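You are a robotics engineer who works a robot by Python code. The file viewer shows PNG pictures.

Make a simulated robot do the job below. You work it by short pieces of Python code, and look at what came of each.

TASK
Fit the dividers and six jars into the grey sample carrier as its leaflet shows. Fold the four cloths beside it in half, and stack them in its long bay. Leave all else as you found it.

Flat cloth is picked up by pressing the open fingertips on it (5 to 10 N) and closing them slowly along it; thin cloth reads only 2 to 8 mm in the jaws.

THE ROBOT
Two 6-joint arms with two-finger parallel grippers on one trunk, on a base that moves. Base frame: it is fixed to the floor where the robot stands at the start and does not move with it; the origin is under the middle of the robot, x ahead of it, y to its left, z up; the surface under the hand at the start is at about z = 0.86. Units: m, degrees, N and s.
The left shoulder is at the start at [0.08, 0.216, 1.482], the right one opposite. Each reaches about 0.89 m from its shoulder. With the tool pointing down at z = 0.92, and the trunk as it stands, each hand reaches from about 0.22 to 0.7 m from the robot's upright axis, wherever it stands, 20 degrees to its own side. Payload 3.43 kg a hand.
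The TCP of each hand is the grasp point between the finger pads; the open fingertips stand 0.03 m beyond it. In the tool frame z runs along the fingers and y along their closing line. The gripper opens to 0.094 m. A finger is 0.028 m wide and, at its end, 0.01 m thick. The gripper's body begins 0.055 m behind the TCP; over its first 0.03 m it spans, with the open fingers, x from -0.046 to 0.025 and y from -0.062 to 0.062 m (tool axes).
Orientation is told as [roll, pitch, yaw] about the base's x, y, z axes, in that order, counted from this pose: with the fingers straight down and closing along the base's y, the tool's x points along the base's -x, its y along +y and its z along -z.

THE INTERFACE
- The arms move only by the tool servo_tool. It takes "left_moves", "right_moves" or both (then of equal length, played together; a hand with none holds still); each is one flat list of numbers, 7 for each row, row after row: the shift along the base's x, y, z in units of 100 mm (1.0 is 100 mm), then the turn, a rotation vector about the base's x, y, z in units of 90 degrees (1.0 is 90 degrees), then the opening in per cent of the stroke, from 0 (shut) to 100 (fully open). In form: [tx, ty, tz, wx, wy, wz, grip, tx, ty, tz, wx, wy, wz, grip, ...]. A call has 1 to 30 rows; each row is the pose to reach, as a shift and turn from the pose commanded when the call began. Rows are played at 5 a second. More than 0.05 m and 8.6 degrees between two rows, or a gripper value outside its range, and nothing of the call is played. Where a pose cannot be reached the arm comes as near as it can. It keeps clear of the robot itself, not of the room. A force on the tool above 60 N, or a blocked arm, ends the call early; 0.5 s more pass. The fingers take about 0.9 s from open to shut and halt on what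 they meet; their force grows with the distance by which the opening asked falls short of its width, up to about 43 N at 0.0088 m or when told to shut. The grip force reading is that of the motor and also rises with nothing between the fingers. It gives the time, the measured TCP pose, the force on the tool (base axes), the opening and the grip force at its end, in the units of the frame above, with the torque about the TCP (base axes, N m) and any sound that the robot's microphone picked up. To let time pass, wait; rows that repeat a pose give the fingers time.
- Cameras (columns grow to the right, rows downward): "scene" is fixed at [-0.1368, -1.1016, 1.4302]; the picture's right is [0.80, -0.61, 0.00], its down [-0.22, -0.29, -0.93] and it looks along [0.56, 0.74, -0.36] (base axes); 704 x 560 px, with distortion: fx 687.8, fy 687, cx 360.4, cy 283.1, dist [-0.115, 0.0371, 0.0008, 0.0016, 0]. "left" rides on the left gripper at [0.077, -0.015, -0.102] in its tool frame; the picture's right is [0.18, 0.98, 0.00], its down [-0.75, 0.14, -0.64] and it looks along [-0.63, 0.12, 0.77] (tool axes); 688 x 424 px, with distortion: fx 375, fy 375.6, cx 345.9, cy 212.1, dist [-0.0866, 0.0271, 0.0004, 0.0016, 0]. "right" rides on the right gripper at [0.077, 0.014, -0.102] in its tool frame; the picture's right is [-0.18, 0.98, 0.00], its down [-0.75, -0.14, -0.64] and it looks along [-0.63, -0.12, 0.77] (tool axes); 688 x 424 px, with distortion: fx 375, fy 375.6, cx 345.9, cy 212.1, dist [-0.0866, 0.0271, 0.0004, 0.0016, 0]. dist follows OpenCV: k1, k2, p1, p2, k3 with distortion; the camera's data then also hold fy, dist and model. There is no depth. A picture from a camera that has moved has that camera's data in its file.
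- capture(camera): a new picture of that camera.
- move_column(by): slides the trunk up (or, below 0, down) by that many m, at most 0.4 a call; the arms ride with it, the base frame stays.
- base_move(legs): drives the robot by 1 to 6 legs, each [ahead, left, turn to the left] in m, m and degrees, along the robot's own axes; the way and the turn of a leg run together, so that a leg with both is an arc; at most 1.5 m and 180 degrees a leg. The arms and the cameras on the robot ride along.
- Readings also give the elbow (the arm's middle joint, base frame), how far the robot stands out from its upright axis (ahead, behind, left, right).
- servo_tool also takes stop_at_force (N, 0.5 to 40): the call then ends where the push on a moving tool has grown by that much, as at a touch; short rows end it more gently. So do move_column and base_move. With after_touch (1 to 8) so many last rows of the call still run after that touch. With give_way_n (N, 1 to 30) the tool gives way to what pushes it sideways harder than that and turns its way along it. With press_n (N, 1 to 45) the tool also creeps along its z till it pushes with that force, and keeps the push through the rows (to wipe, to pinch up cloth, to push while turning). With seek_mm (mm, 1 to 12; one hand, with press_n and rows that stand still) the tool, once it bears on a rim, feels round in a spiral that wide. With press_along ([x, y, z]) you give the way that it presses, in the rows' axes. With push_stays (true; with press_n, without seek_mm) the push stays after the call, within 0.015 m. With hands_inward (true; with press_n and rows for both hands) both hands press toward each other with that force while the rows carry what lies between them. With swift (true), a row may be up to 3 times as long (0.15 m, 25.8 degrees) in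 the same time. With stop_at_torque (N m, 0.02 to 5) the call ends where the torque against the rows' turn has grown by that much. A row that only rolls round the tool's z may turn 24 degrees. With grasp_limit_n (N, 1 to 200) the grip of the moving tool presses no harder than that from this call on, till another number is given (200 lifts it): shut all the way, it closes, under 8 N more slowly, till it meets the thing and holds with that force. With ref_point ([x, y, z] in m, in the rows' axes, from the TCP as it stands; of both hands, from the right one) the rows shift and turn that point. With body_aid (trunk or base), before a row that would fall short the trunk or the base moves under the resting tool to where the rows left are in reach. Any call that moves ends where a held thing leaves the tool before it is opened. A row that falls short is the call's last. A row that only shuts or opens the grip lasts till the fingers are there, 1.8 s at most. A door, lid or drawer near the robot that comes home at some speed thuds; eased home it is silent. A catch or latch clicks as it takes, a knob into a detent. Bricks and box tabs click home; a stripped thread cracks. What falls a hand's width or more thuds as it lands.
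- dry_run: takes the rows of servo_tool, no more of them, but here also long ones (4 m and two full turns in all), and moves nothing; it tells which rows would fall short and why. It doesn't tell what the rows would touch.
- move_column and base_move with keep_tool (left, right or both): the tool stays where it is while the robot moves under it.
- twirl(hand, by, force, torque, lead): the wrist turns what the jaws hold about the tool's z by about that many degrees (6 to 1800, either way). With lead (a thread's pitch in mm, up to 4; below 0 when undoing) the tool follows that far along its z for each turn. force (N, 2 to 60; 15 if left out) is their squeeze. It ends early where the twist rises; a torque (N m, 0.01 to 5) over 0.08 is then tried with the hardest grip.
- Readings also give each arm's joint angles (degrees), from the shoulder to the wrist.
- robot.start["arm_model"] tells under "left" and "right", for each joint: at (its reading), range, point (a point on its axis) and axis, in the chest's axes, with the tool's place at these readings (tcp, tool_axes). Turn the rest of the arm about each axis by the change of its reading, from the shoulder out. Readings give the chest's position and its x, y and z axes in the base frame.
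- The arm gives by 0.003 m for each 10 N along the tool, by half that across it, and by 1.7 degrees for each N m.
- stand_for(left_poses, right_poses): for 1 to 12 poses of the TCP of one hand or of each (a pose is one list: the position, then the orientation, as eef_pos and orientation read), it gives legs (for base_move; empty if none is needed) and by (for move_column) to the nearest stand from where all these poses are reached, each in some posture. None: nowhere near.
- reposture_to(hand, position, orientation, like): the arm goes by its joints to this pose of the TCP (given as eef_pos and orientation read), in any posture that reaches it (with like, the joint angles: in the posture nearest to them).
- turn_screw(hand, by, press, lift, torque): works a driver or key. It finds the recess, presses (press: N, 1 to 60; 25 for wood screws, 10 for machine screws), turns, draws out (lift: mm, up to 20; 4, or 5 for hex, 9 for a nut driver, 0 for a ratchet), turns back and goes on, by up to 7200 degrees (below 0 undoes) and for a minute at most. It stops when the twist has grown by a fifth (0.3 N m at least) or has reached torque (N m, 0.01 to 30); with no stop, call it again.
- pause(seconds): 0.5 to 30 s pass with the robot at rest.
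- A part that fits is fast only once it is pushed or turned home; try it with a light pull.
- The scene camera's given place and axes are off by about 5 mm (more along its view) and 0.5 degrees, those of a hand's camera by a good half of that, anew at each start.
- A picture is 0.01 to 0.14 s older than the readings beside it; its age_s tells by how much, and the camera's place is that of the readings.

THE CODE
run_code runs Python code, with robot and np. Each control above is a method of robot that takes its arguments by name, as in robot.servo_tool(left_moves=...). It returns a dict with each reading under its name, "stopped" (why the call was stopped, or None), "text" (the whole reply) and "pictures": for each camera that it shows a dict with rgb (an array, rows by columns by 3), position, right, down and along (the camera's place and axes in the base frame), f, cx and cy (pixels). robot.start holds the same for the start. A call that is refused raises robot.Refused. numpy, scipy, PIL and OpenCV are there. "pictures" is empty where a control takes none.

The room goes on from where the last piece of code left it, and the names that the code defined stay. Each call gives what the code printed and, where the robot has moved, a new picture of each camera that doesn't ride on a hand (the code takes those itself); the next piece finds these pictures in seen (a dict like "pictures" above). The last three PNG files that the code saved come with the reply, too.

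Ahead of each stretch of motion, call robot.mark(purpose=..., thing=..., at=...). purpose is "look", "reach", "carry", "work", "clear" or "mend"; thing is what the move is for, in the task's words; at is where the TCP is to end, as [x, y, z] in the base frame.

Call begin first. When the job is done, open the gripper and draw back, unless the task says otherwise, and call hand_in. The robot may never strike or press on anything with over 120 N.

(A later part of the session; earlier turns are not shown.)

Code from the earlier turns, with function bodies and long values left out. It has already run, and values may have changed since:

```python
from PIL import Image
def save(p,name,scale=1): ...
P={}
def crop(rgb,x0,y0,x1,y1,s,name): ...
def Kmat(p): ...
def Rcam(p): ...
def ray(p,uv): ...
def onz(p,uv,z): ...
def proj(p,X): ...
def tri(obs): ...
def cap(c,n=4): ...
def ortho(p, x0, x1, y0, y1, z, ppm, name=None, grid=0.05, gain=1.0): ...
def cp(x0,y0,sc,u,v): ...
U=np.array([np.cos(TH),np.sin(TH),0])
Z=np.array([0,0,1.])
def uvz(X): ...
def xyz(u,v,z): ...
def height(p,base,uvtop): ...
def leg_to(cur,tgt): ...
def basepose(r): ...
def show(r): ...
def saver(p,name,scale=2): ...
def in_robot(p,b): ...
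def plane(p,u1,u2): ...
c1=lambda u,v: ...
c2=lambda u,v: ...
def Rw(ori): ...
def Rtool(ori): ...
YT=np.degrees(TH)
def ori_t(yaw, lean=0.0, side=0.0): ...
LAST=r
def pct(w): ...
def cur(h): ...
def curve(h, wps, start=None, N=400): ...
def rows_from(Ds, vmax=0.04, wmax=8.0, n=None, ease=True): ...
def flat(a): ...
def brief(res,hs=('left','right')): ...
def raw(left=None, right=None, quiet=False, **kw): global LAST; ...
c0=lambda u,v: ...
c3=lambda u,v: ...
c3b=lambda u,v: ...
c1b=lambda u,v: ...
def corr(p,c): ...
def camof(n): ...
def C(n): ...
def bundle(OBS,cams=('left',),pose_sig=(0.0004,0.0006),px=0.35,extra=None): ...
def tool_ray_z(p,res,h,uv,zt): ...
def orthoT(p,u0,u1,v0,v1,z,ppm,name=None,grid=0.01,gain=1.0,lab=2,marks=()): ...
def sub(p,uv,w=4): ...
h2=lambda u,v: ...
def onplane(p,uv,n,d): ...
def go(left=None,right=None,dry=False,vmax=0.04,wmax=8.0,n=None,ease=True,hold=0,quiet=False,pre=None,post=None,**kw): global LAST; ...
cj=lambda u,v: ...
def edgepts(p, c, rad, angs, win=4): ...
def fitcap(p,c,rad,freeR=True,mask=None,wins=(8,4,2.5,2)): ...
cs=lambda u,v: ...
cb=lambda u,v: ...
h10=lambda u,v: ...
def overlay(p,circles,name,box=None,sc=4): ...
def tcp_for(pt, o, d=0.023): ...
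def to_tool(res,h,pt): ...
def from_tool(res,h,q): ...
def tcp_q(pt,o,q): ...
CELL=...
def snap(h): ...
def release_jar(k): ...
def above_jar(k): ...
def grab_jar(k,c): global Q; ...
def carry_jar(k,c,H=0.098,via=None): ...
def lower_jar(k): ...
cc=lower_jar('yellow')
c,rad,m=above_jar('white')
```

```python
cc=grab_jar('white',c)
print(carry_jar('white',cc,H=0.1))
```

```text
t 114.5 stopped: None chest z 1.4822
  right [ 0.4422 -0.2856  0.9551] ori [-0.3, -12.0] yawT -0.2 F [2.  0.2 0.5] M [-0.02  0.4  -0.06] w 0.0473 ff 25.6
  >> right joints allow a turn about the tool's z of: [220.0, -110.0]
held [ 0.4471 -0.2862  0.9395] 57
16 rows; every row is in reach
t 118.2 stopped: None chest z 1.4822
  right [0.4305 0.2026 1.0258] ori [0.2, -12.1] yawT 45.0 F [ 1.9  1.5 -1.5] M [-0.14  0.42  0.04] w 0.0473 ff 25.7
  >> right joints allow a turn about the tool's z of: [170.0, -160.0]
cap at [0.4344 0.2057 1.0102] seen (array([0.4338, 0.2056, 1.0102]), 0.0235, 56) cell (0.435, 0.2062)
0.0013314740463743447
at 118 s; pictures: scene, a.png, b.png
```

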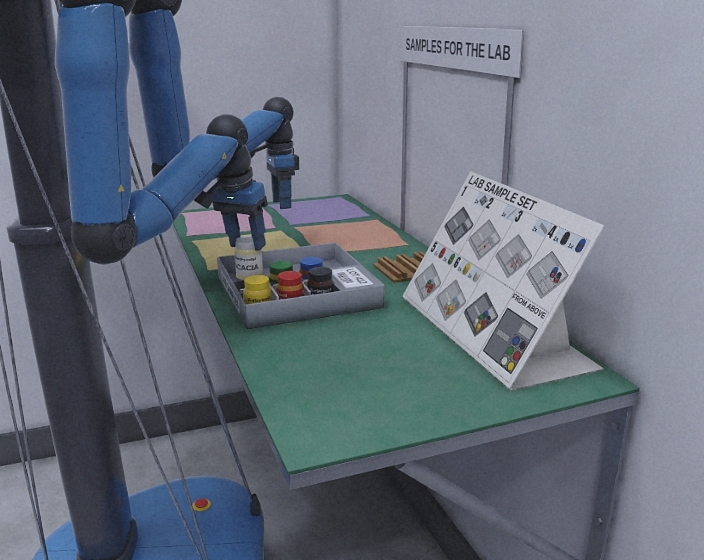

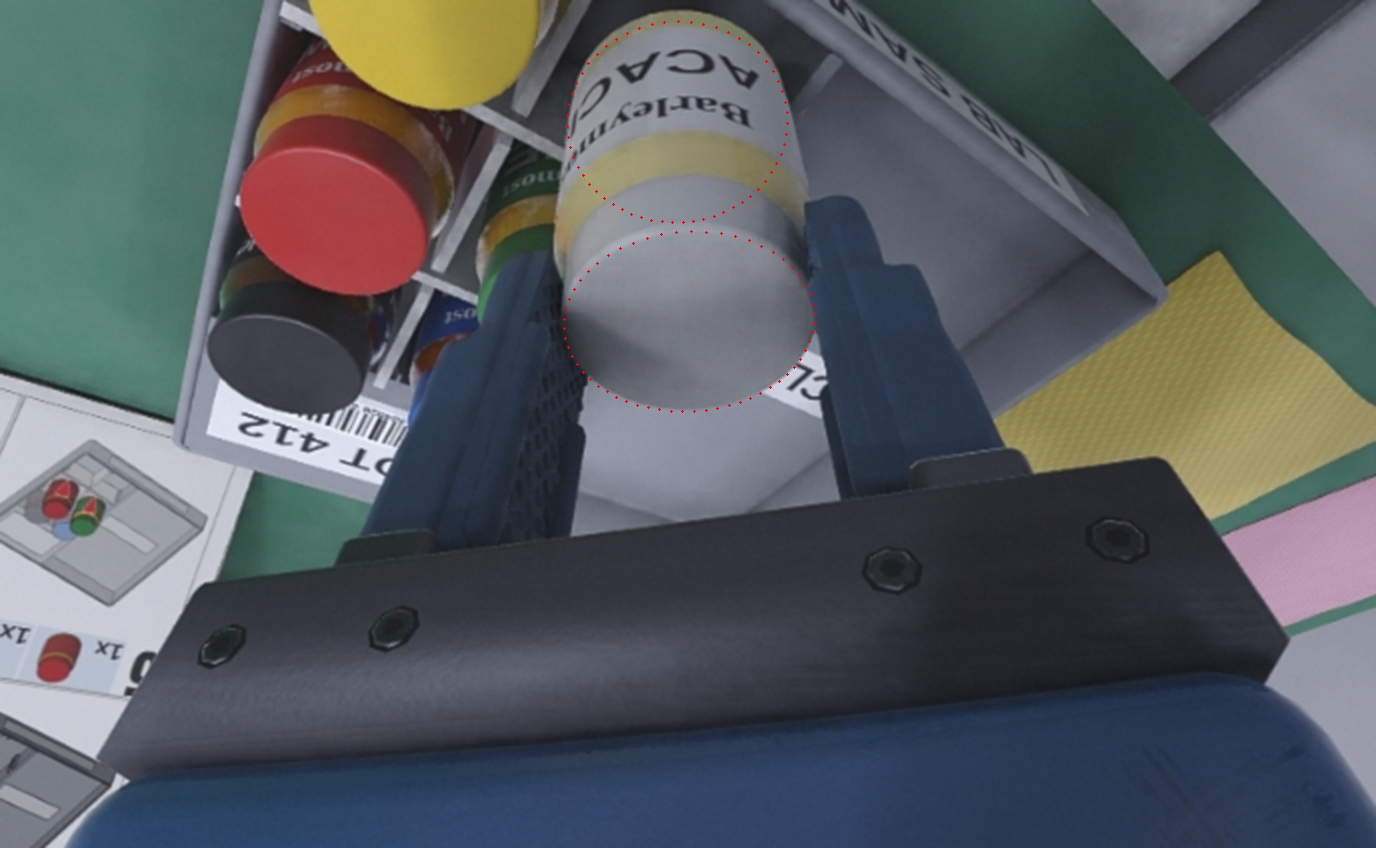

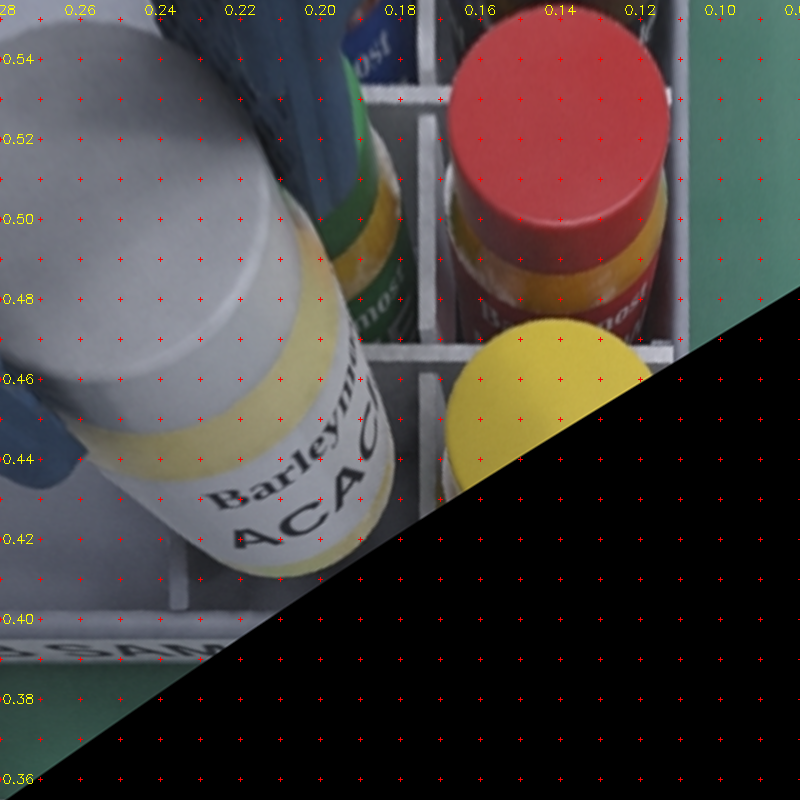

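```python
cc=lower_jar('white')
assert cc[2]<0.950
r=release_jar('white');brief(r)
ns=snap('scene');nl=snap('left');nr=snap('right')
orthoT(C(ns),0.33,1.0,0.2,1.1,0.864,1400,'a.png',grid=0.05,lab=1)
orthoT(C(nl),0.5,1.0,0.2,1.1,0.864,1400,'b.png',grid=0.05,lab=1)
orthoT(C(nr),0.33,0.8,0.2,1.1,0.864,1400,'c.png',grid=0.05,lab=1)
```

```text
t 121.6 stopped: stopped in row 10 (right hand): the force on the tool changed by as much as was asked; the commanded pose now lies on the row's line, as far along as the tool got chest z 1.4821
  right [0.4321 0.2029 0.9632] ori [0.2, -12.0] yawT 45.0 F [ 2.1  1.1 -1.7] M [-0.17  0.45  0.02] w 0.0473 ff 24.8
  >> right joints allow a turn about the tool's z of: [170.0, -160.0] | stopped in row 10 (right hand): the force on the tool changed by as much as was asked; the commanded pose now lies on the row's line, as far along as the tool got
cap ends at [0.4359 0.206  0.9476]
t 123.0 stopped: None chest z 1.4822
  left [0.6004 0.5699 1.0042] ori [0.0, -0.2] yawT 0.0 F [-0.9 -1.3  0.9] M [ 0.17 -0.19  0.01] w 0.0606 ff 0.0
  right [0.4315 0.2032 0.9969] ori [0.1, -12.0] yawT 45.0 F [ 1.4  0.2 -0.5] M [-0.05  0.22 -0.03] w 0.0564 ff 0.2
  >> right joints allow a turn about the tool's z of: [170.0, -160.0]
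at 123 s; pictures: scene, a.png, b.png, c.png
```

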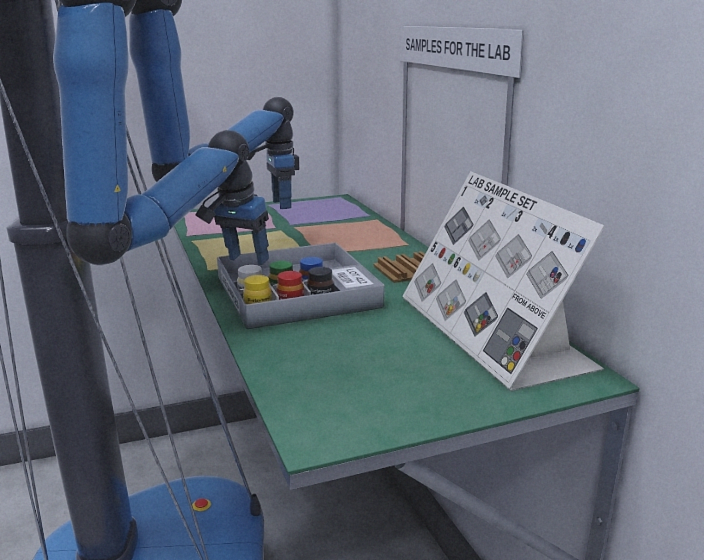

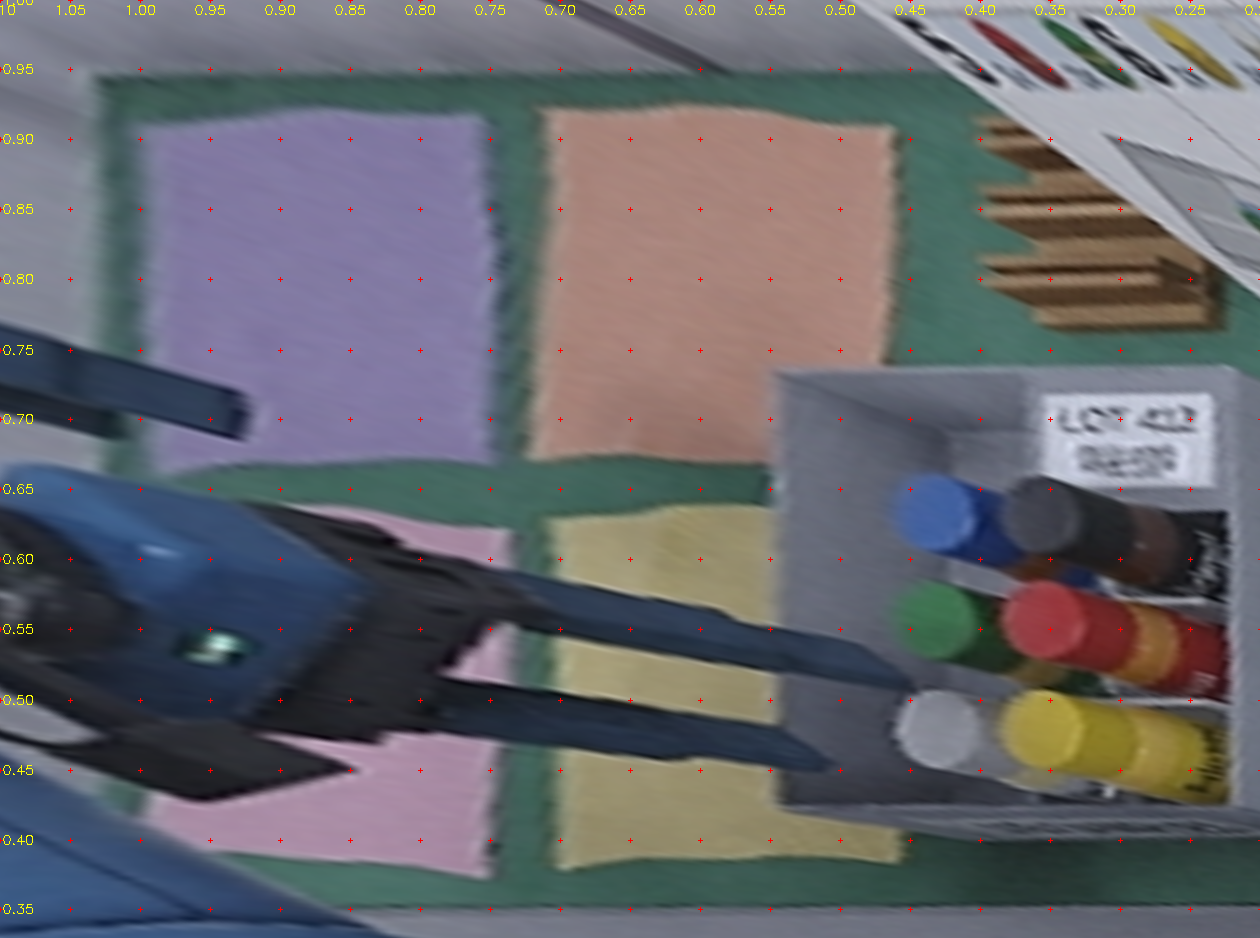

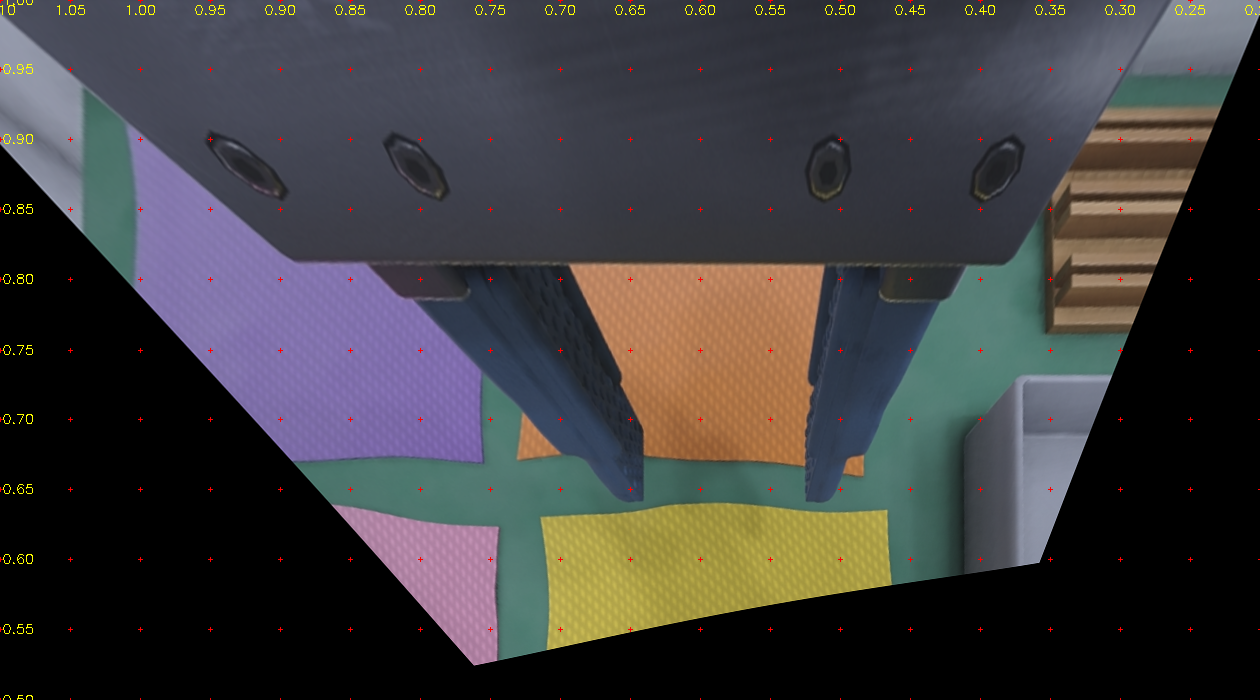

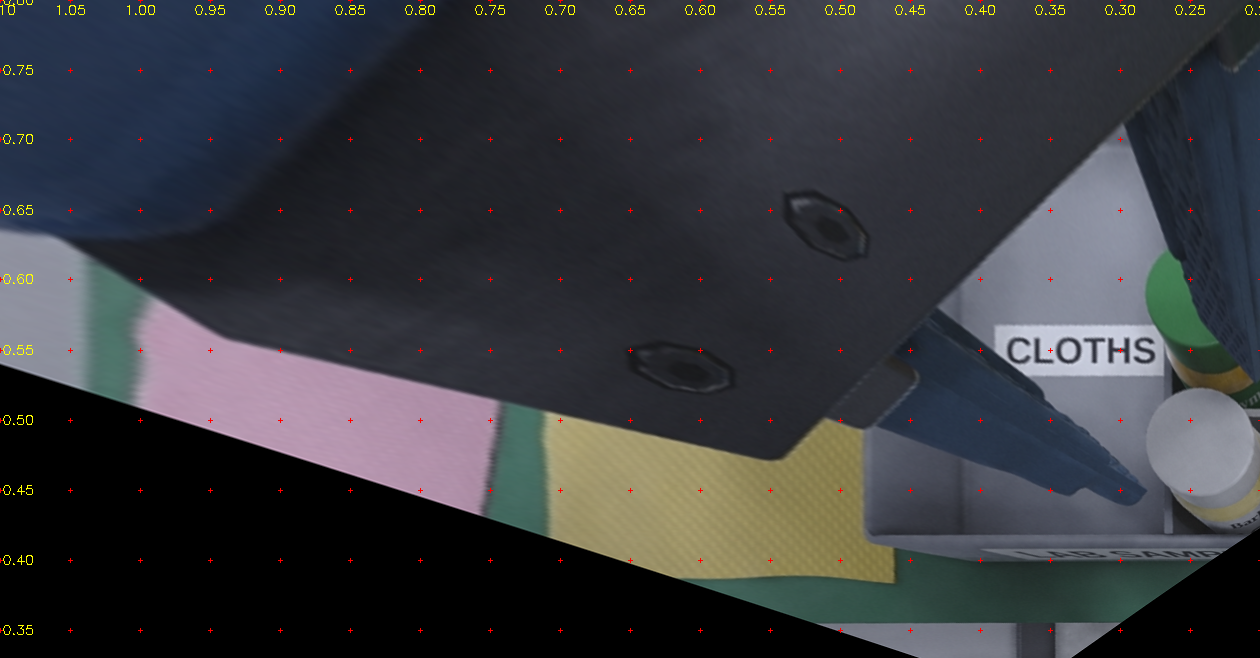

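```python
S=C(ns)
crop(P['scene0']['rgb'],0,380,280,500,4,'a.png')
crop(S['rgb'],160,150,420,290,5.5,'b.png')
orthoT(C(nl),0.53,0.70,0.42,0.90,0.864,3000,'c.png',grid=0.01,lab=2)
# wall corner
for q in [(337,100),(339,170)]:
    print('corner',uvz(onplane(S,q,U,0.957)))
```

```text
corner [0.957  1.1584 1.1603]
corner [0.957  1.144  0.9209]
at 123 s; pictures: a.png, b.png, c.png
```

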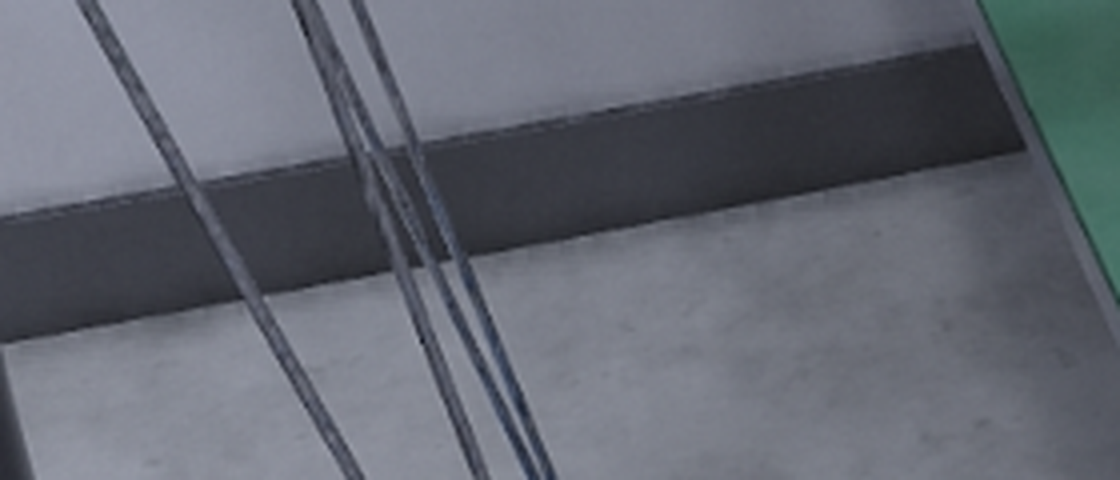

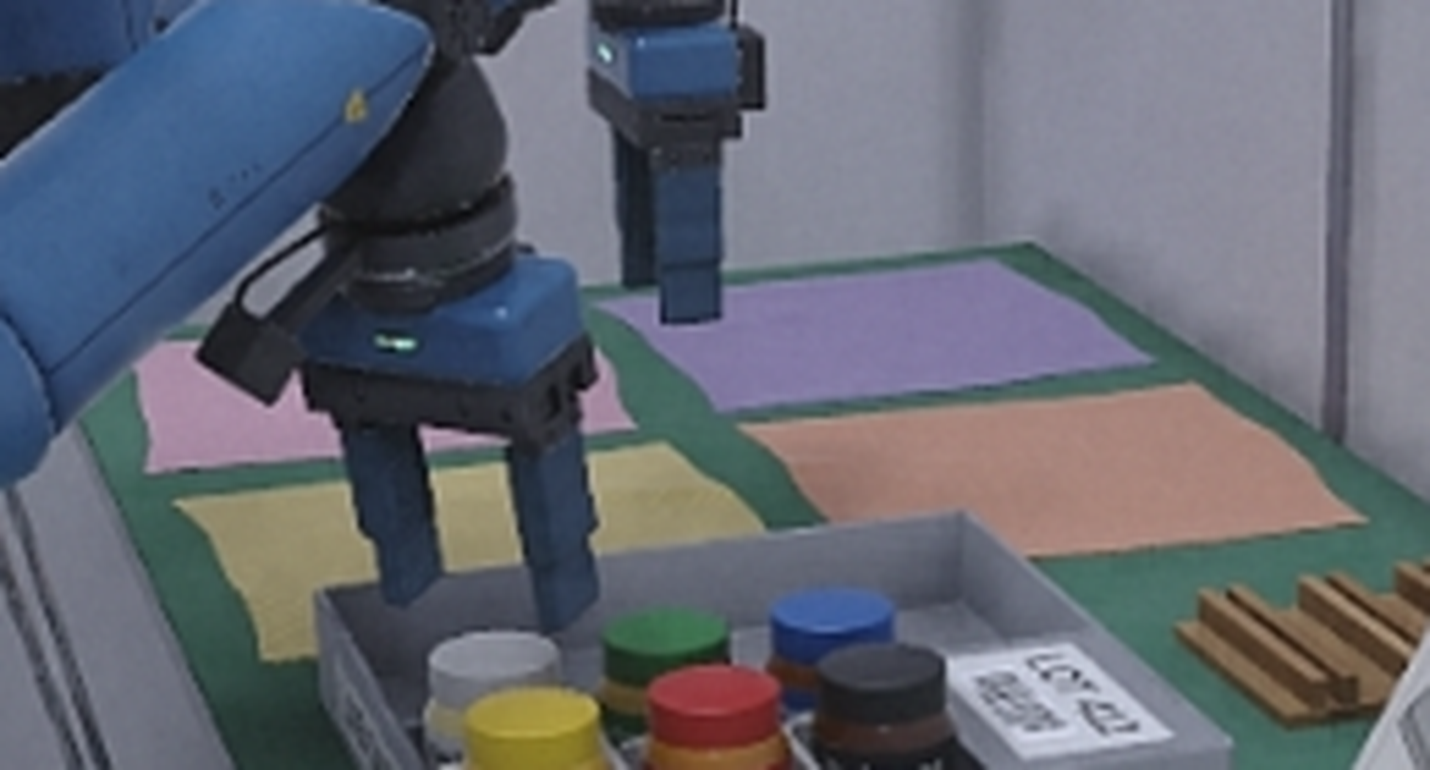

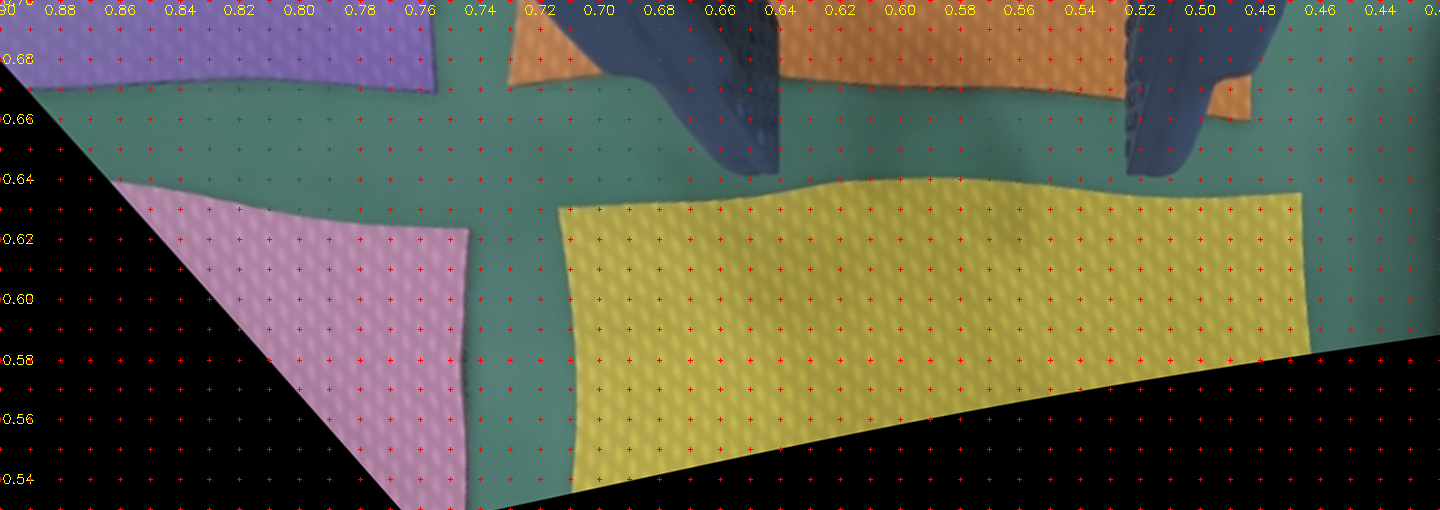

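```python
for q in [(2,466),(128,441),(256,417)]: print('skirting',uvz(onz(C('scene0'),q,0.0)))
L1,L2,LT=0.3643,0.3198,0.205
def armk(h,stand,tcp,zs=1.482,zt=(0,0,-1.)):
    u0,v0,hd=stand;c,s_=np.cos(np.radians(hd)),np.sin(np.radians(hd));sy=0.2157 if h=='left' else -0.2157
    sh=np.array([u0+0.08*c-sy*s_,v0+0.08*s_+sy*c,zs]);w=np.array(tcp)-LT*np.array(zt)
    d=w-sh;rr=np.hypot(d[0],d[1]);hh=-d[2];D=np.hypot(rr,hh);dr=np.r_[d[:2]/rr,0]
    Dc=min(D,L1+L2-1e-4)
    a=np.arctan2(rr,hh)-np.arccos((L1**2+Dc**2-L2**2)/(2*L1*Dc))
    el=sh+L1*(np.sin(a)*dr-np.cos(a)*Z);f=w-el;e=np.arctan2(f[2],f@dr)
    ax=np.cos(e+np.radians(6.7))*dr+np.sin(e+np.radians(6.7))*Z
    j6=np.degrees(np.arccos(ax@np.array(zt)));j4=90+np.degrees(e-a)+12.5
    return dict(sh=sh,el=el,w=w,tcp=np.array(tcp),D=D,j6=j6,j4=j4,dir=np.degrees(np.arctan2(d[1],d[0])),r=rr,eld=np.hypot(el[0]-u0,el[1]-v0))
def segs(k):
    t=np.linspace(0,1,12)[:,None]
    return np.vstack([k['sh']+t*(k['el']-k['sh']),k['el']+t*(k['w']-k['el']),k['w']+t*(k['tcp']-k['w'])*0.7])
def pairk(stand,pl,pr,zs=1.482):
    a=armk('left',stand,pl,zs);b=armk('right',stand,pr,zs)
    sep=np.linalg.norm(segs(a)[:,None]-segs(b)[None],axis=2).min()
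    m=min((0.672-a['D'])/0.02,(0.672-b['D'])/0.02,(146-max(a['j4'],b['j4']))/6,(115-max(a['j6'],b['j6']))/1.5,(min(a['eld'],b['eld'])-0.185)/0.03,(sep-0.115)/0.025)
    return m,dict(DL=a['D'],DR=b['D'],j4=max(a['j4'],b['j4']),j6=max(a['j6'],b['j6']),eld=min(a['eld'],b['eld']),sep=sep,dirL=a['dir'],dirR=b['dir'],rL=a['r'],rR=b['r'])
HS=0.095
def pair(cu,cv,z,ang,hs=HS):
    # ang: direction (deg, table frame) from the right hand to the left hand
    d=np.array([np.cos(np.radians(ang)),np.sin(np.radians(ang)),0])*hs;c=np.array([cu,cv,z]);return c+d,c-d
BAY=[(0.546,0.47,1.0,0),(0.546,0.40,0.975,0),(0.546,0.285,0.903,0),(0.546,0.27,0.99,0)]
PK=dict(yellow=(0.508,0.588),orange=(0.79,0.60),pink=(0.505,0.875),purple=(0.79,0.883))
def best(poses,vmax=0.8,top=3,zs=1.482):
    out=[]
    for u0 in np.arange(0.04,0.181,0.02):
        for v0 in np.arange(0.44,vmax+.001,0.02):
            for hd in range(-70,21,5):
                m=9
                for q in poses:
                    m=min(m,pairk((u0,v0,hd),*pair(*q),zs)[0])
                    if m<-1: break
                out.append((round(m,2),round(u0,2),round(v0,2),hd))
    out.sort(reverse=True);return out[:top]
print('bay',best(BAY,top=8))
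print('yellow+bay',best(BAY+[(*PK['yellow'],0.894,90),(*PK['yellow'],1.0,90),(0.54,0.53,1.0,45)],top=5))
print('yellow(u)+bay',best(BAY+[(*PK['yellow'],0.894,0),(*PK['yellow'],1.0,0)],top=5))
```

```text
skirting [-0.3016  1.1231  0.    ]
skirting [0.1311 1.1352 0.    ]
skirting [0.6075 1.1341 0.    ]
bay [(np.float64(0.9), np.float64(0.18), np.float64(0.64), -40), (np.float64(0.81), np.float64(0.18), np.float64(0.66), -45), (np.float64(0.81), np.float64(0.18), np.float64(0.62), -40), (np.float64(0.79), np.float64(0.18), np.float64(0.62), -35), (np.float64(0.7), np.float64(0.18), np.float64(0.64), -45), (np.float64(0.69), np.float64(0.18), np.float64(0.68), -50), (np.float64(0.67), np.float64(0.18), np.float64(0.6), -30), (np.float64(0.67), np.float64(0.18), np.float64(0.6), -35)]
yellow+bay [(np.float64(0.67), np.float64(0.18), np.float64(0.6), -30), (np.float64(0.61), np.float64(0.18), np.float64(0.62), -35), (np.float64(0.53), np.float64(0.18), np.float64(0.64), -40), (np.float64(0.53), np.float64(0.18), np.float64(0.58), -25), (np.float64(0.42), np.float64(0.18), np.float64(0.72), -55)]
yellow(u)+bay [(np.float64(0.36), np.float64(0.18), np.float64(0.7), -50), (np.float64(0.3), np.float64(0.18), np.float64(0.72), -55), (np.float64(0.27), np.float64(0.18), np.float64(0.68), -45), (np.float64(0.23), np.float64(0.18), np.float64(0.68), -50), (np.float64(0.17), np.float64(0.18), np.float64(0.66), -40)]
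at 123 s; pictures: none, as the robot has not moved
```

```python
for st in [(0.175,0.60,-30),(0.175,0.61,-32),(0.175,0.62,-35)]:
    print(st)
    for q in [(*PK['yellow'],0.894,90),(*PK['yellow'],1.0,90),(0.54,0.53,1.0,45)]+BAY:
        m,dd=pairk(st,*pair(*q));print('  ',q,round(m,2),{k:round(float(v),3) for k,v in dd.items()})
def stand_now():
    b=basepose(LAST);t=uvz([b[0],b[1],0]);return (t[0],t[1],b[2]-YT)
def drive(st,**kw):
    global LAST
    lg=leg_to(basepose(LAST),list(xyz(st[0],st[1],0)[:2])+[st[2]+YT]);print('leg',np.round(lg,3))
    LAST=robot.base_move(legs=[lg],**kw);brief(LAST);print('stand',np.round(stand_now(),3));return LAST
robot.mark(purpose='reach',thing='yellow cloth',at=list(xyz(0.509,0.493,0.894)))
r=drive((0.172,0.605,-31))
ns=snap('scene');nl=snap('left');nr=snap('right')
orthoT(C(nr),0.33,0.8,0.2,0.9,0.864,1800,'a.png',grid=0.05,lab=1)
orthoT(C(nl),0.55,1.0,0.4,1.1,0.864,1800,'b.png',grid=0.05,lab=1)
```

```text
(0.175, 0.6, -30)
   (0.508, 0.588, 0.894, 90) 0.72 {'DL': 0.418, 'DR': 0.547, 'j4': 117.405, 'j6': 92.07, 'eld': 0.207, 'sep': 0.19, 'dirL': -22.261, 'dirR': 17.87, 'rL': 0.168, 'rR': 0.39}
   (0.508, 0.588, 1.0, 90) 0.69 {'DL': 0.324, 'DR': 0.479, 'j4': 136.38, 'j6': 110.878, 'eld': 0.206, 'sep': 0.19, 'dirL': -22.261, 'dirR': 17.87, 'rL': 0.168, 'rR': 0.39}
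   (0.54, 0.53, 1.0, 45) 1.05 {'DL': 0.405, 'DR': 0.445, 'j4': 120.195, 'j6': 112.505, 'eld': 0.217, 'sep': 0.184, 'dirL': -30.399, 'dirR': 14.919, 'rL': 0.296, 'rR': 0.348}
   (0.546, 0.47, 1.0, 0) 0.66 {'DL': 0.487, 'DR': 0.43, 'j4': 114.875, 'j6': 112.426, 'eld': 0.221, 'sep': 0.132, 'dirL': -43.778, 'dirR': 17.105, 'rL': 0.4, 'rR': 0.329}
   (0.546, 0.4, 0.975, 0) 1.24 {'DL': 0.543, 'DR': 0.437, 'j4': 113.413, 'j6': 107.933, 'eld': 0.23, 'sep': 0.146, 'dirL': -50.207, 'dirR': 4.87, 'rL': 0.451, 'rR': 0.316}
   (0.546, 0.285, 0.903, 0) 0.56 {'DL': 0.661, 'DR': 0.497, 'j4': 99.641, 'j6': 94.95, 'eld': 0.231, 'sep': 0.164, 'dirL': -57.973, 'dirR': -15.662, 'rL': 0.545, 'rR': 0.327}
   (0.546, 0.27, 0.99, 0) 1.63 {'DL': 0.627, 'DR': 0.438, 'j4': 113.138, 'j6': 110.58, 'eld': 0.234, 'sep': 0.163, 'dirL': -58.791, 'dirR': -18.163, 'rL': 0.557, 'rR': 0.331}
(0.175, 0.61, -32)
   (0.508, 0.588, 0.894, 90) 0.71 {'DL': 0.417, 'DR': 0.55, 'j4': 117.672, 'j6': 91.911, 'eld': 0.206, 'sep': 0.19, 'dirL': -24.116, 'dirR': 15.931, 'rL': 0.165, 'rR': 0.395}
   (0.508, 0.588, 1.0, 90) 0.67 {'DL': 0.323, 'DR': 0.482, 'j4': 136.692, 'j6': 110.707, 'eld': 0.205, 'sep': 0.19, 'dirL': -24.116, 'dirR': 15.931, 'rL': 0.165, 'rR': 0.395}
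   (0.54, 0.53, 1.0, 45) 1.02 {'DL': 0.403, 'DR': 0.449, 'j4': 120.558, 'j6': 112.489, 'eld': 0.215, 'sep': 0.185, 'dirL': -31.523, 'dirR': 12.788, 'rL': 0.293, 'rR': 0.353}
   (0.546, 0.47, 1.0, 0) 0.75 {'DL': 0.486, 'DR': 0.434, 'j4': 114.137, 'j6': 112.374, 'eld': 0.22, 'sep': 0.134, 'dirL': -44.663, 'dirR': 14.82, 'rL': 0.399, 'rR': 0.334}
   (0.546, 0.4, 0.975, 0) 1.31 {'DL': 0.543, 'DR': 0.442, 'j4': 112.277, 'j6': 107.913, 'eld': 0.228, 'sep': 0.148, 'dirL': -51.0, 'dirR': 2.72, 'rL': 0.451, 'rR': 0.323}
   (0.546, 0.285, 0.903, 0) 0.54 {'DL': 0.661, 'DR': 0.504, 'j4': 97.871, 'j6': 94.883, 'eld': 0.232, 'sep': 0.165, 'dirL': -58.628, 'dirR': -17.178, 'rL': 0.545, 'rR': 0.338}
   (0.546, 0.27, 0.99, 0) 1.72 {'DL': 0.628, 'DR': 0.447, 'j4': 111.26, 'j6': 110.434, 'eld': 0.236, 'sep': 0.164, 'dirL': -59.429, 'dirR': -19.578, 'rL': 0.558, 'rR': 0.342}
(0.175, 0.62, -35)
   (0.508, 0.588, 0.894, 90) 0.61 {'DL': 0.415, 'DR': 0.556, 'j4': 118.196, 'j6': 91.577, 'eld': 0.203, 'sep': 0.19, 'dirL': -25.253, 'dirR': 13.73, 'rL': 0.159, 'rR': 0.403}
   (0.508, 0.588, 1.0, 90) 0.61 {'DL': 0.319, 'DR': 0.489, 'j4': 137.305, 'j6': 110.357, 'eld': 0.203, 'sep': 0.19, 'dirL': -25.253, 'dirR': 13.73, 'rL': 0.159, 'rR': 0.403}
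   (0.54, 0.53, 1.0, 45) 0.93 {'DL': 0.399, 'DR': 0.456, 'j4': 121.444, 'j6': 112.436, 'eld': 0.213, 'sep': 0.186, 'dirL': -32.31, 'dirR': 10.41, 'rL': 0.287, 'rR': 0.362}
   (0.546, 0.47, 1.0, 0) 0.82 {'DL': 0.482, 'DR': 0.44, 'j4': 112.712, 'j6': 112.248, 'eld': 0.217, 'sep': 0.136, 'dirL': -45.417, 'dirR': 12.253, 'rL': 0.394, 'rR': 0.342}
   (0.546, 0.4, 0.975, 0) 1.35 {'DL': 0.539, 'DR': 0.45, 'j4': 110.417, 'j6': 107.829, 'eld': 0.226, 'sep': 0.149, 'dirL': -51.73, 'dirR': 0.442, 'rL': 0.447, 'rR': 0.334}
   (0.546, 0.285, 0.903, 0) 0.68 {'DL': 0.658, 'DR': 0.514, 'j4': 95.298, 'j6': 94.694, 'eld': 0.235, 'sep': 0.166, 'dirL': -59.284, 'dirR': -18.593, 'rL': 0.542, 'rR': 0.353}
   (0.546, 0.27, 0.99, 0) 1.82 {'DL': 0.625, 'DR': 0.459, 'j4': 108.585, 'j6': 110.136, 'eld': 0.24, 'sep': 0.165, 'dirL': -60.076, 'dirR': -20.871, 'rL': 0.555, 'rR': 0.358}
leg [ -0.15    0.335 -15.603]
t 126.3 stopped: None chest z 1.4822
  left [0.6659 0.8097 1.0047] ori [0.1, -0.2] yawT -15.5 F [-0.6 -1.1  1. ] M [ 0.05 -0.03  0.02] w 0.0606 ff 0.1
  right [0.4058 0.5014 0.997 ] ori [0.2, -12.0] yawT 29.5 F [ 2.   1.3 -0.5] M [-0.22  0.4  -0.07] w 0.0564 ff 0.1
stand [  0.171   0.603 -30.864]
at 126 s; pictures: scene, a.png, b.png
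```

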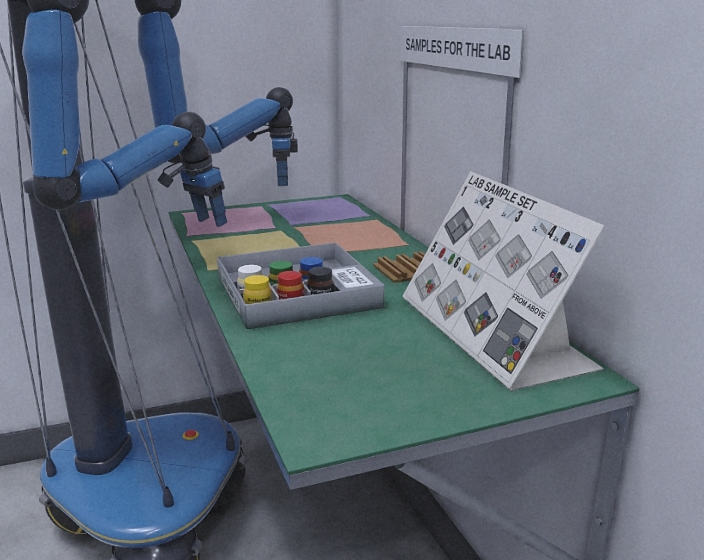

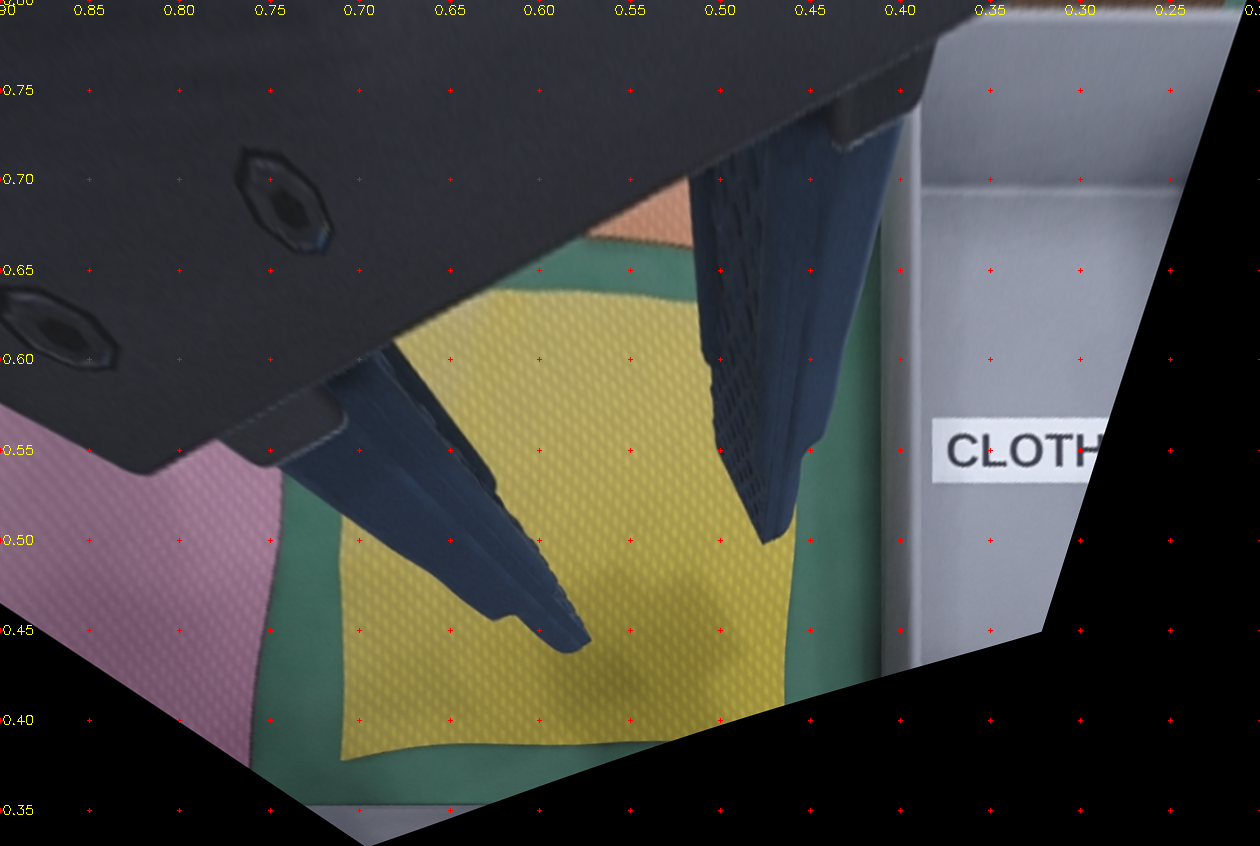

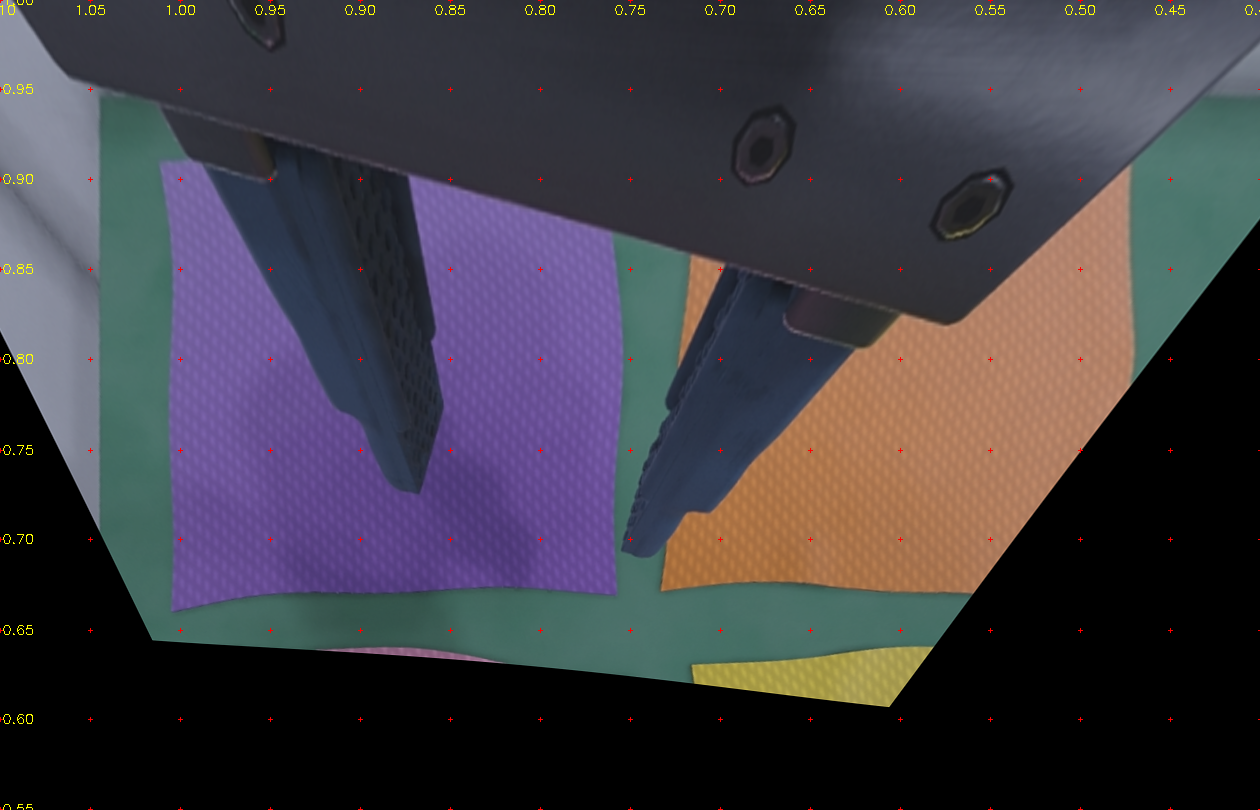

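```python
def pw(q,g=None,hs=HS):
    pl,pr=pair(*q,hs=hs);a=q[3]
    return (tuple(pl),ori_t(a-180),g),(tuple(pr),ori_t(a),g)
def both(qs,hs=HS):
    W=[pw(q[:4],q[4] if len(q)>4 else None,hs) for q in qs];return dict(left=[w[0] for w in W],right=[w[1] for w in W])
def dry_keys(W):
    args={}
    for h in ('left','right'):
        D=curve(h,W[h])[1:].copy();D[:,:3]*=10;D[:,3:6]/=np.pi/2;args[h+'_moves']=flat(D)
    d=robot.dry_run(**args);print(d['text']);return 'every row is in reach' in d['text']
cy=(0.509,0.587)
dry_keys(both([(*cy,0.95,90),(*cy,0.894,90),(*cy,1.005,90),(0.525,0.56,1.005,67),(0.54,0.53,1.005,45),(0.546,0.50,1.005,22),(0.546,0.47,1.0,0),(0.546,0.40,0.975,0),(0.546,0.33,0.93,0),(0.546,0.285,0.903,0),(0.546,0.27,0.99,0)]))
```

```text
left hand would fall short: row 1, 2, 3, 4 (row 1: the arm would meet the robot's body; short by 0.109 m and 39.0 degrees; another posture of the arm reaches the last pose; with body_aid the robot looks for a place from which the rows are in reach)
at 126 s; pictures: scene
```

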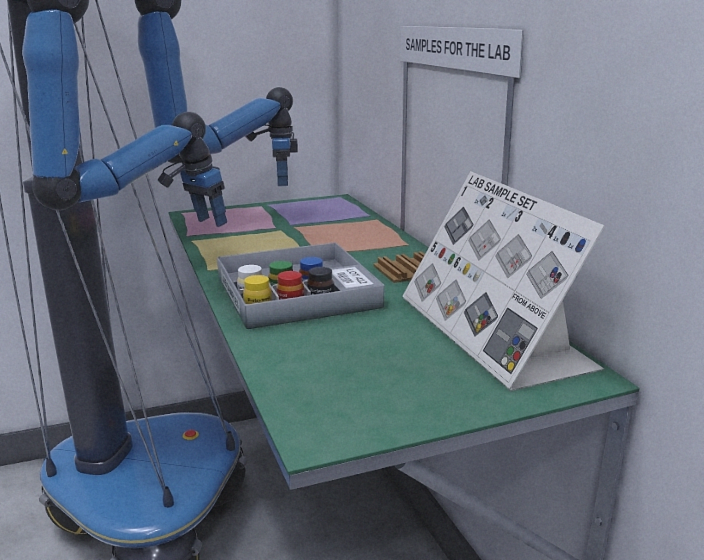

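```python
st=stand_now();print(st)
def one(h,wps):
    D=curve(h,wps)[1:].copy();D[:,:3]*=10;D[:,3:6]/=np.pi/2
    t=robot.dry_run(**{h+'_moves':flat(D)})['text'];return 'every row is in reach' in t,t
k0=armk('left',st,(0.6,0.7,0.9));sh=k0['sh'];print(sh)
for z in (0.894,1.005):
  for j1 in (-30,-15,0,15,30,45):
    a=np.radians(j1+st[2]);row=[]
    lo,hi=0.10,0.34
    for it in range(5):
        rr=(lo+hi)/2;pt=(sh[0]+rr*np.cos(a),sh[1]+rr*np.sin(a),z)
        ok,t=one('left',[((sh[0]+0.35*np.cos(a),sh[1]+0.35*np.sin(a),z),ori_t(-90)),(pt,)])
        if ok: hi=rr
        else: lo=rr;why=t
    pt=(sh[0]+hi*np.cos(a),sh[1]+hi*np.sin(a),z);k=armk('left',st,pt)
    e=k['el'][:2]-st[:2];c_,s_=np.cos(np.radians(st[2])),np.sin(np.radians(st[2]))
    print(z,j1,'rmin %.3f'%hi,'elbow',np.round([e[0]*c_+e[1]*s_,-e[0]*s_+e[1]*c_],3),'j4 %.0f'%k['j4'],why[35:100])
```

```text
(np.float64(0.17052500644901478), np.float64(0.6033105851678416), np.float64(-30.863982226685533))
[0.3499 0.7474 1.482 ]
0.894 -30 rmin 0.273 elbow [0.04  0.239] j4 106 row 2: the arm would meet the other arm; short by 0.009 m and 0.0
0.894 -15 rmin 0.108 elbow [-0.115  0.268] j4 122 row 2: the arm would meet the other arm; short by 0.009 m and 0.0
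0.894 0 rmin 0.108 elbow [-0.122  0.216] j4 122 row 2: the arm would meet the other arm; short by 0.009 m and 0.0
0.894 15 rmin 0.138 elbow [-0.09  0.17] j4 120 row 2: the arm would meet the robot's body; short by 0.004 m and 
0.894 30 rmin 0.242 elbow [0.014 0.178] j4 110 row 2: the arm would meet the robot's body; short by 0.006 m and 
0.894 45 rmin 0.273 elbow [0.047 0.183] j4 106 row 2: the arm would meet the robot's body; short by 0.004 m and 
1.005 -30 rmin 0.108 elbow [-0.103  0.321] j4 142 row 2: the arm would meet the robot's body; short by 0.004 m and 
1.005 -15 rmin 0.108 elbow [-0.124  0.27 ] j4 142 row 2: the arm would meet the robot's body; short by 0.004 m and 
1.005 0 rmin 0.108 elbow [-0.131  0.216] j4 142 row 2: the arm would meet the robot's body; short by 0.004 m and 
1.005 15 rmin 0.138 elbow [-0.093  0.169] j4 140 row 2: the arm would meet the robot's body; short by 0.008 m and 
1.005 30 rmin 0.235 elbow [0.016 0.179] j4 129 row 2: the arm would meet the robot's body; short by 0.004 m and 
1.005 45 rmin 0.258 elbow [0.045 0.181] j4 126 row 2: the arm would meet the robot's body; short by 0.008 m and
at 126 s; pictures: scene
```

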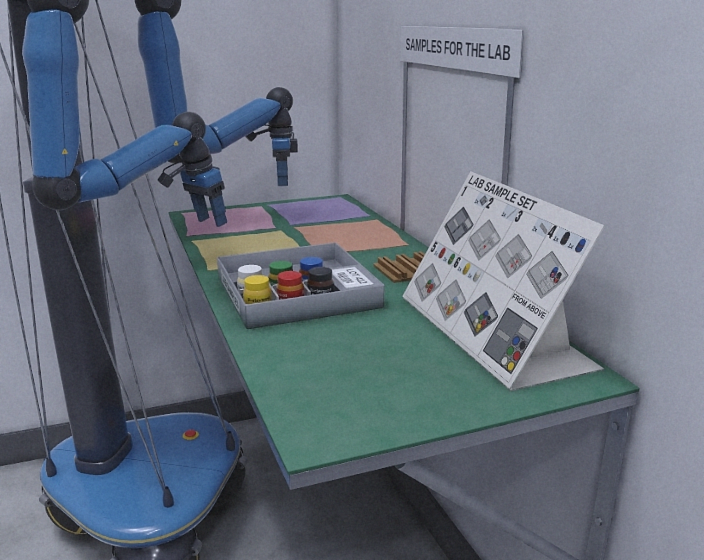

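```python
W=both([(*cy,0.93,90),(*cy,0.894,90),(*cy,1.005,90),(0.525,0.555,1.005,67),(0.54,0.525,1.005,45),(0.546,0.50,1.005,22),(0.546,0.47,1.0,0),(0.546,0.40,0.975,0),(0.546,0.33,0.93,0),(0.546,0.285,0.903,0),(0.546,0.27,0.99,0)])
viaL=((0.585,0.705,0.97),ori_t(-60));viaR=((0.46,0.497,0.97),ori_t(65,5))
W['left'].insert(0,viaL);W['right'].insert(0,viaR)
dry_keys(W)
W=both([(*cy,0.915,90,pct(0.062))]);W['left'].insert(0,viaL);W['right'].insert(0,viaR)
d=go(**W,dry=True)
```

```text
every row is in reach
11 rows; every row is in reach
at 126 s; pictures: scene
```

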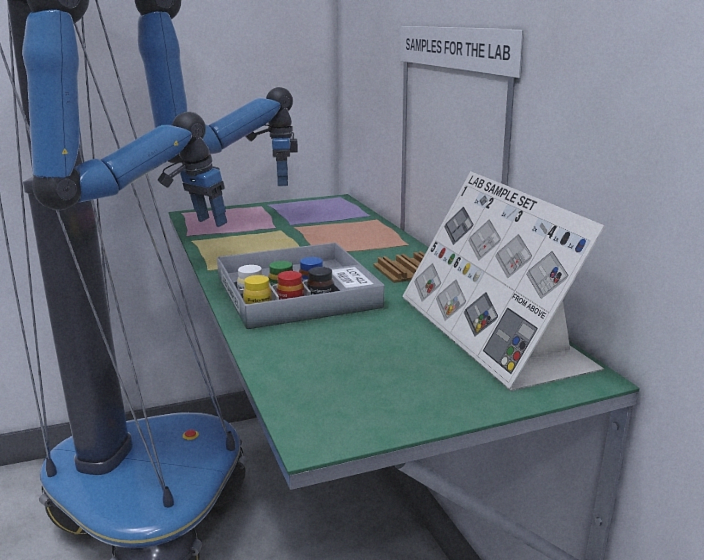

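```python
robot.mark(purpose='reach',thing='yellow cloth',at=list(xyz(0.509,0.682,0.894)))
r=go(**W,grasp_limit_n=200)
ns=snap('scene');nl=snap('left');nr=snap('right')
saver(P[nl],'a.png');saver(P[nr],'b.png')
a=orthoT(C(nl),0.35,0.68,0.42,0.76,0.864,2200,None,grid=0.01,lab=2);b=orthoT(C(nr),0.35,0.68,0.42,0.76,0.864,2200,None,grid=0.01,lab=2)
Image.fromarray(np.hstack([a,b])).save('c.png')
```

```text
t 129.1 stopped: None chest z 1.4822
  left [0.5088 0.6839 0.9142] ori [-0.2, -0.2] yawT -90.1 F [-0.7  0.6  3.1] M [ 0.04 -0.08  0.17] w 0.0606 ff 0.0
  right [0.5089 0.4929 0.915 ] ori [-0.2, 0.0] yawT 90.1 F [ 1.9  1.  -0.2] M [-0.11  0.37  0.01] w 0.0614 ff 0.2
  >> left joints allow a turn about the tool's z of: [100.0, -240.0] | right joints allow a turn about the tool's z of: [240.0, -90.0]
at 129 s; pictures: scene, a.png, b.png, c.png
```

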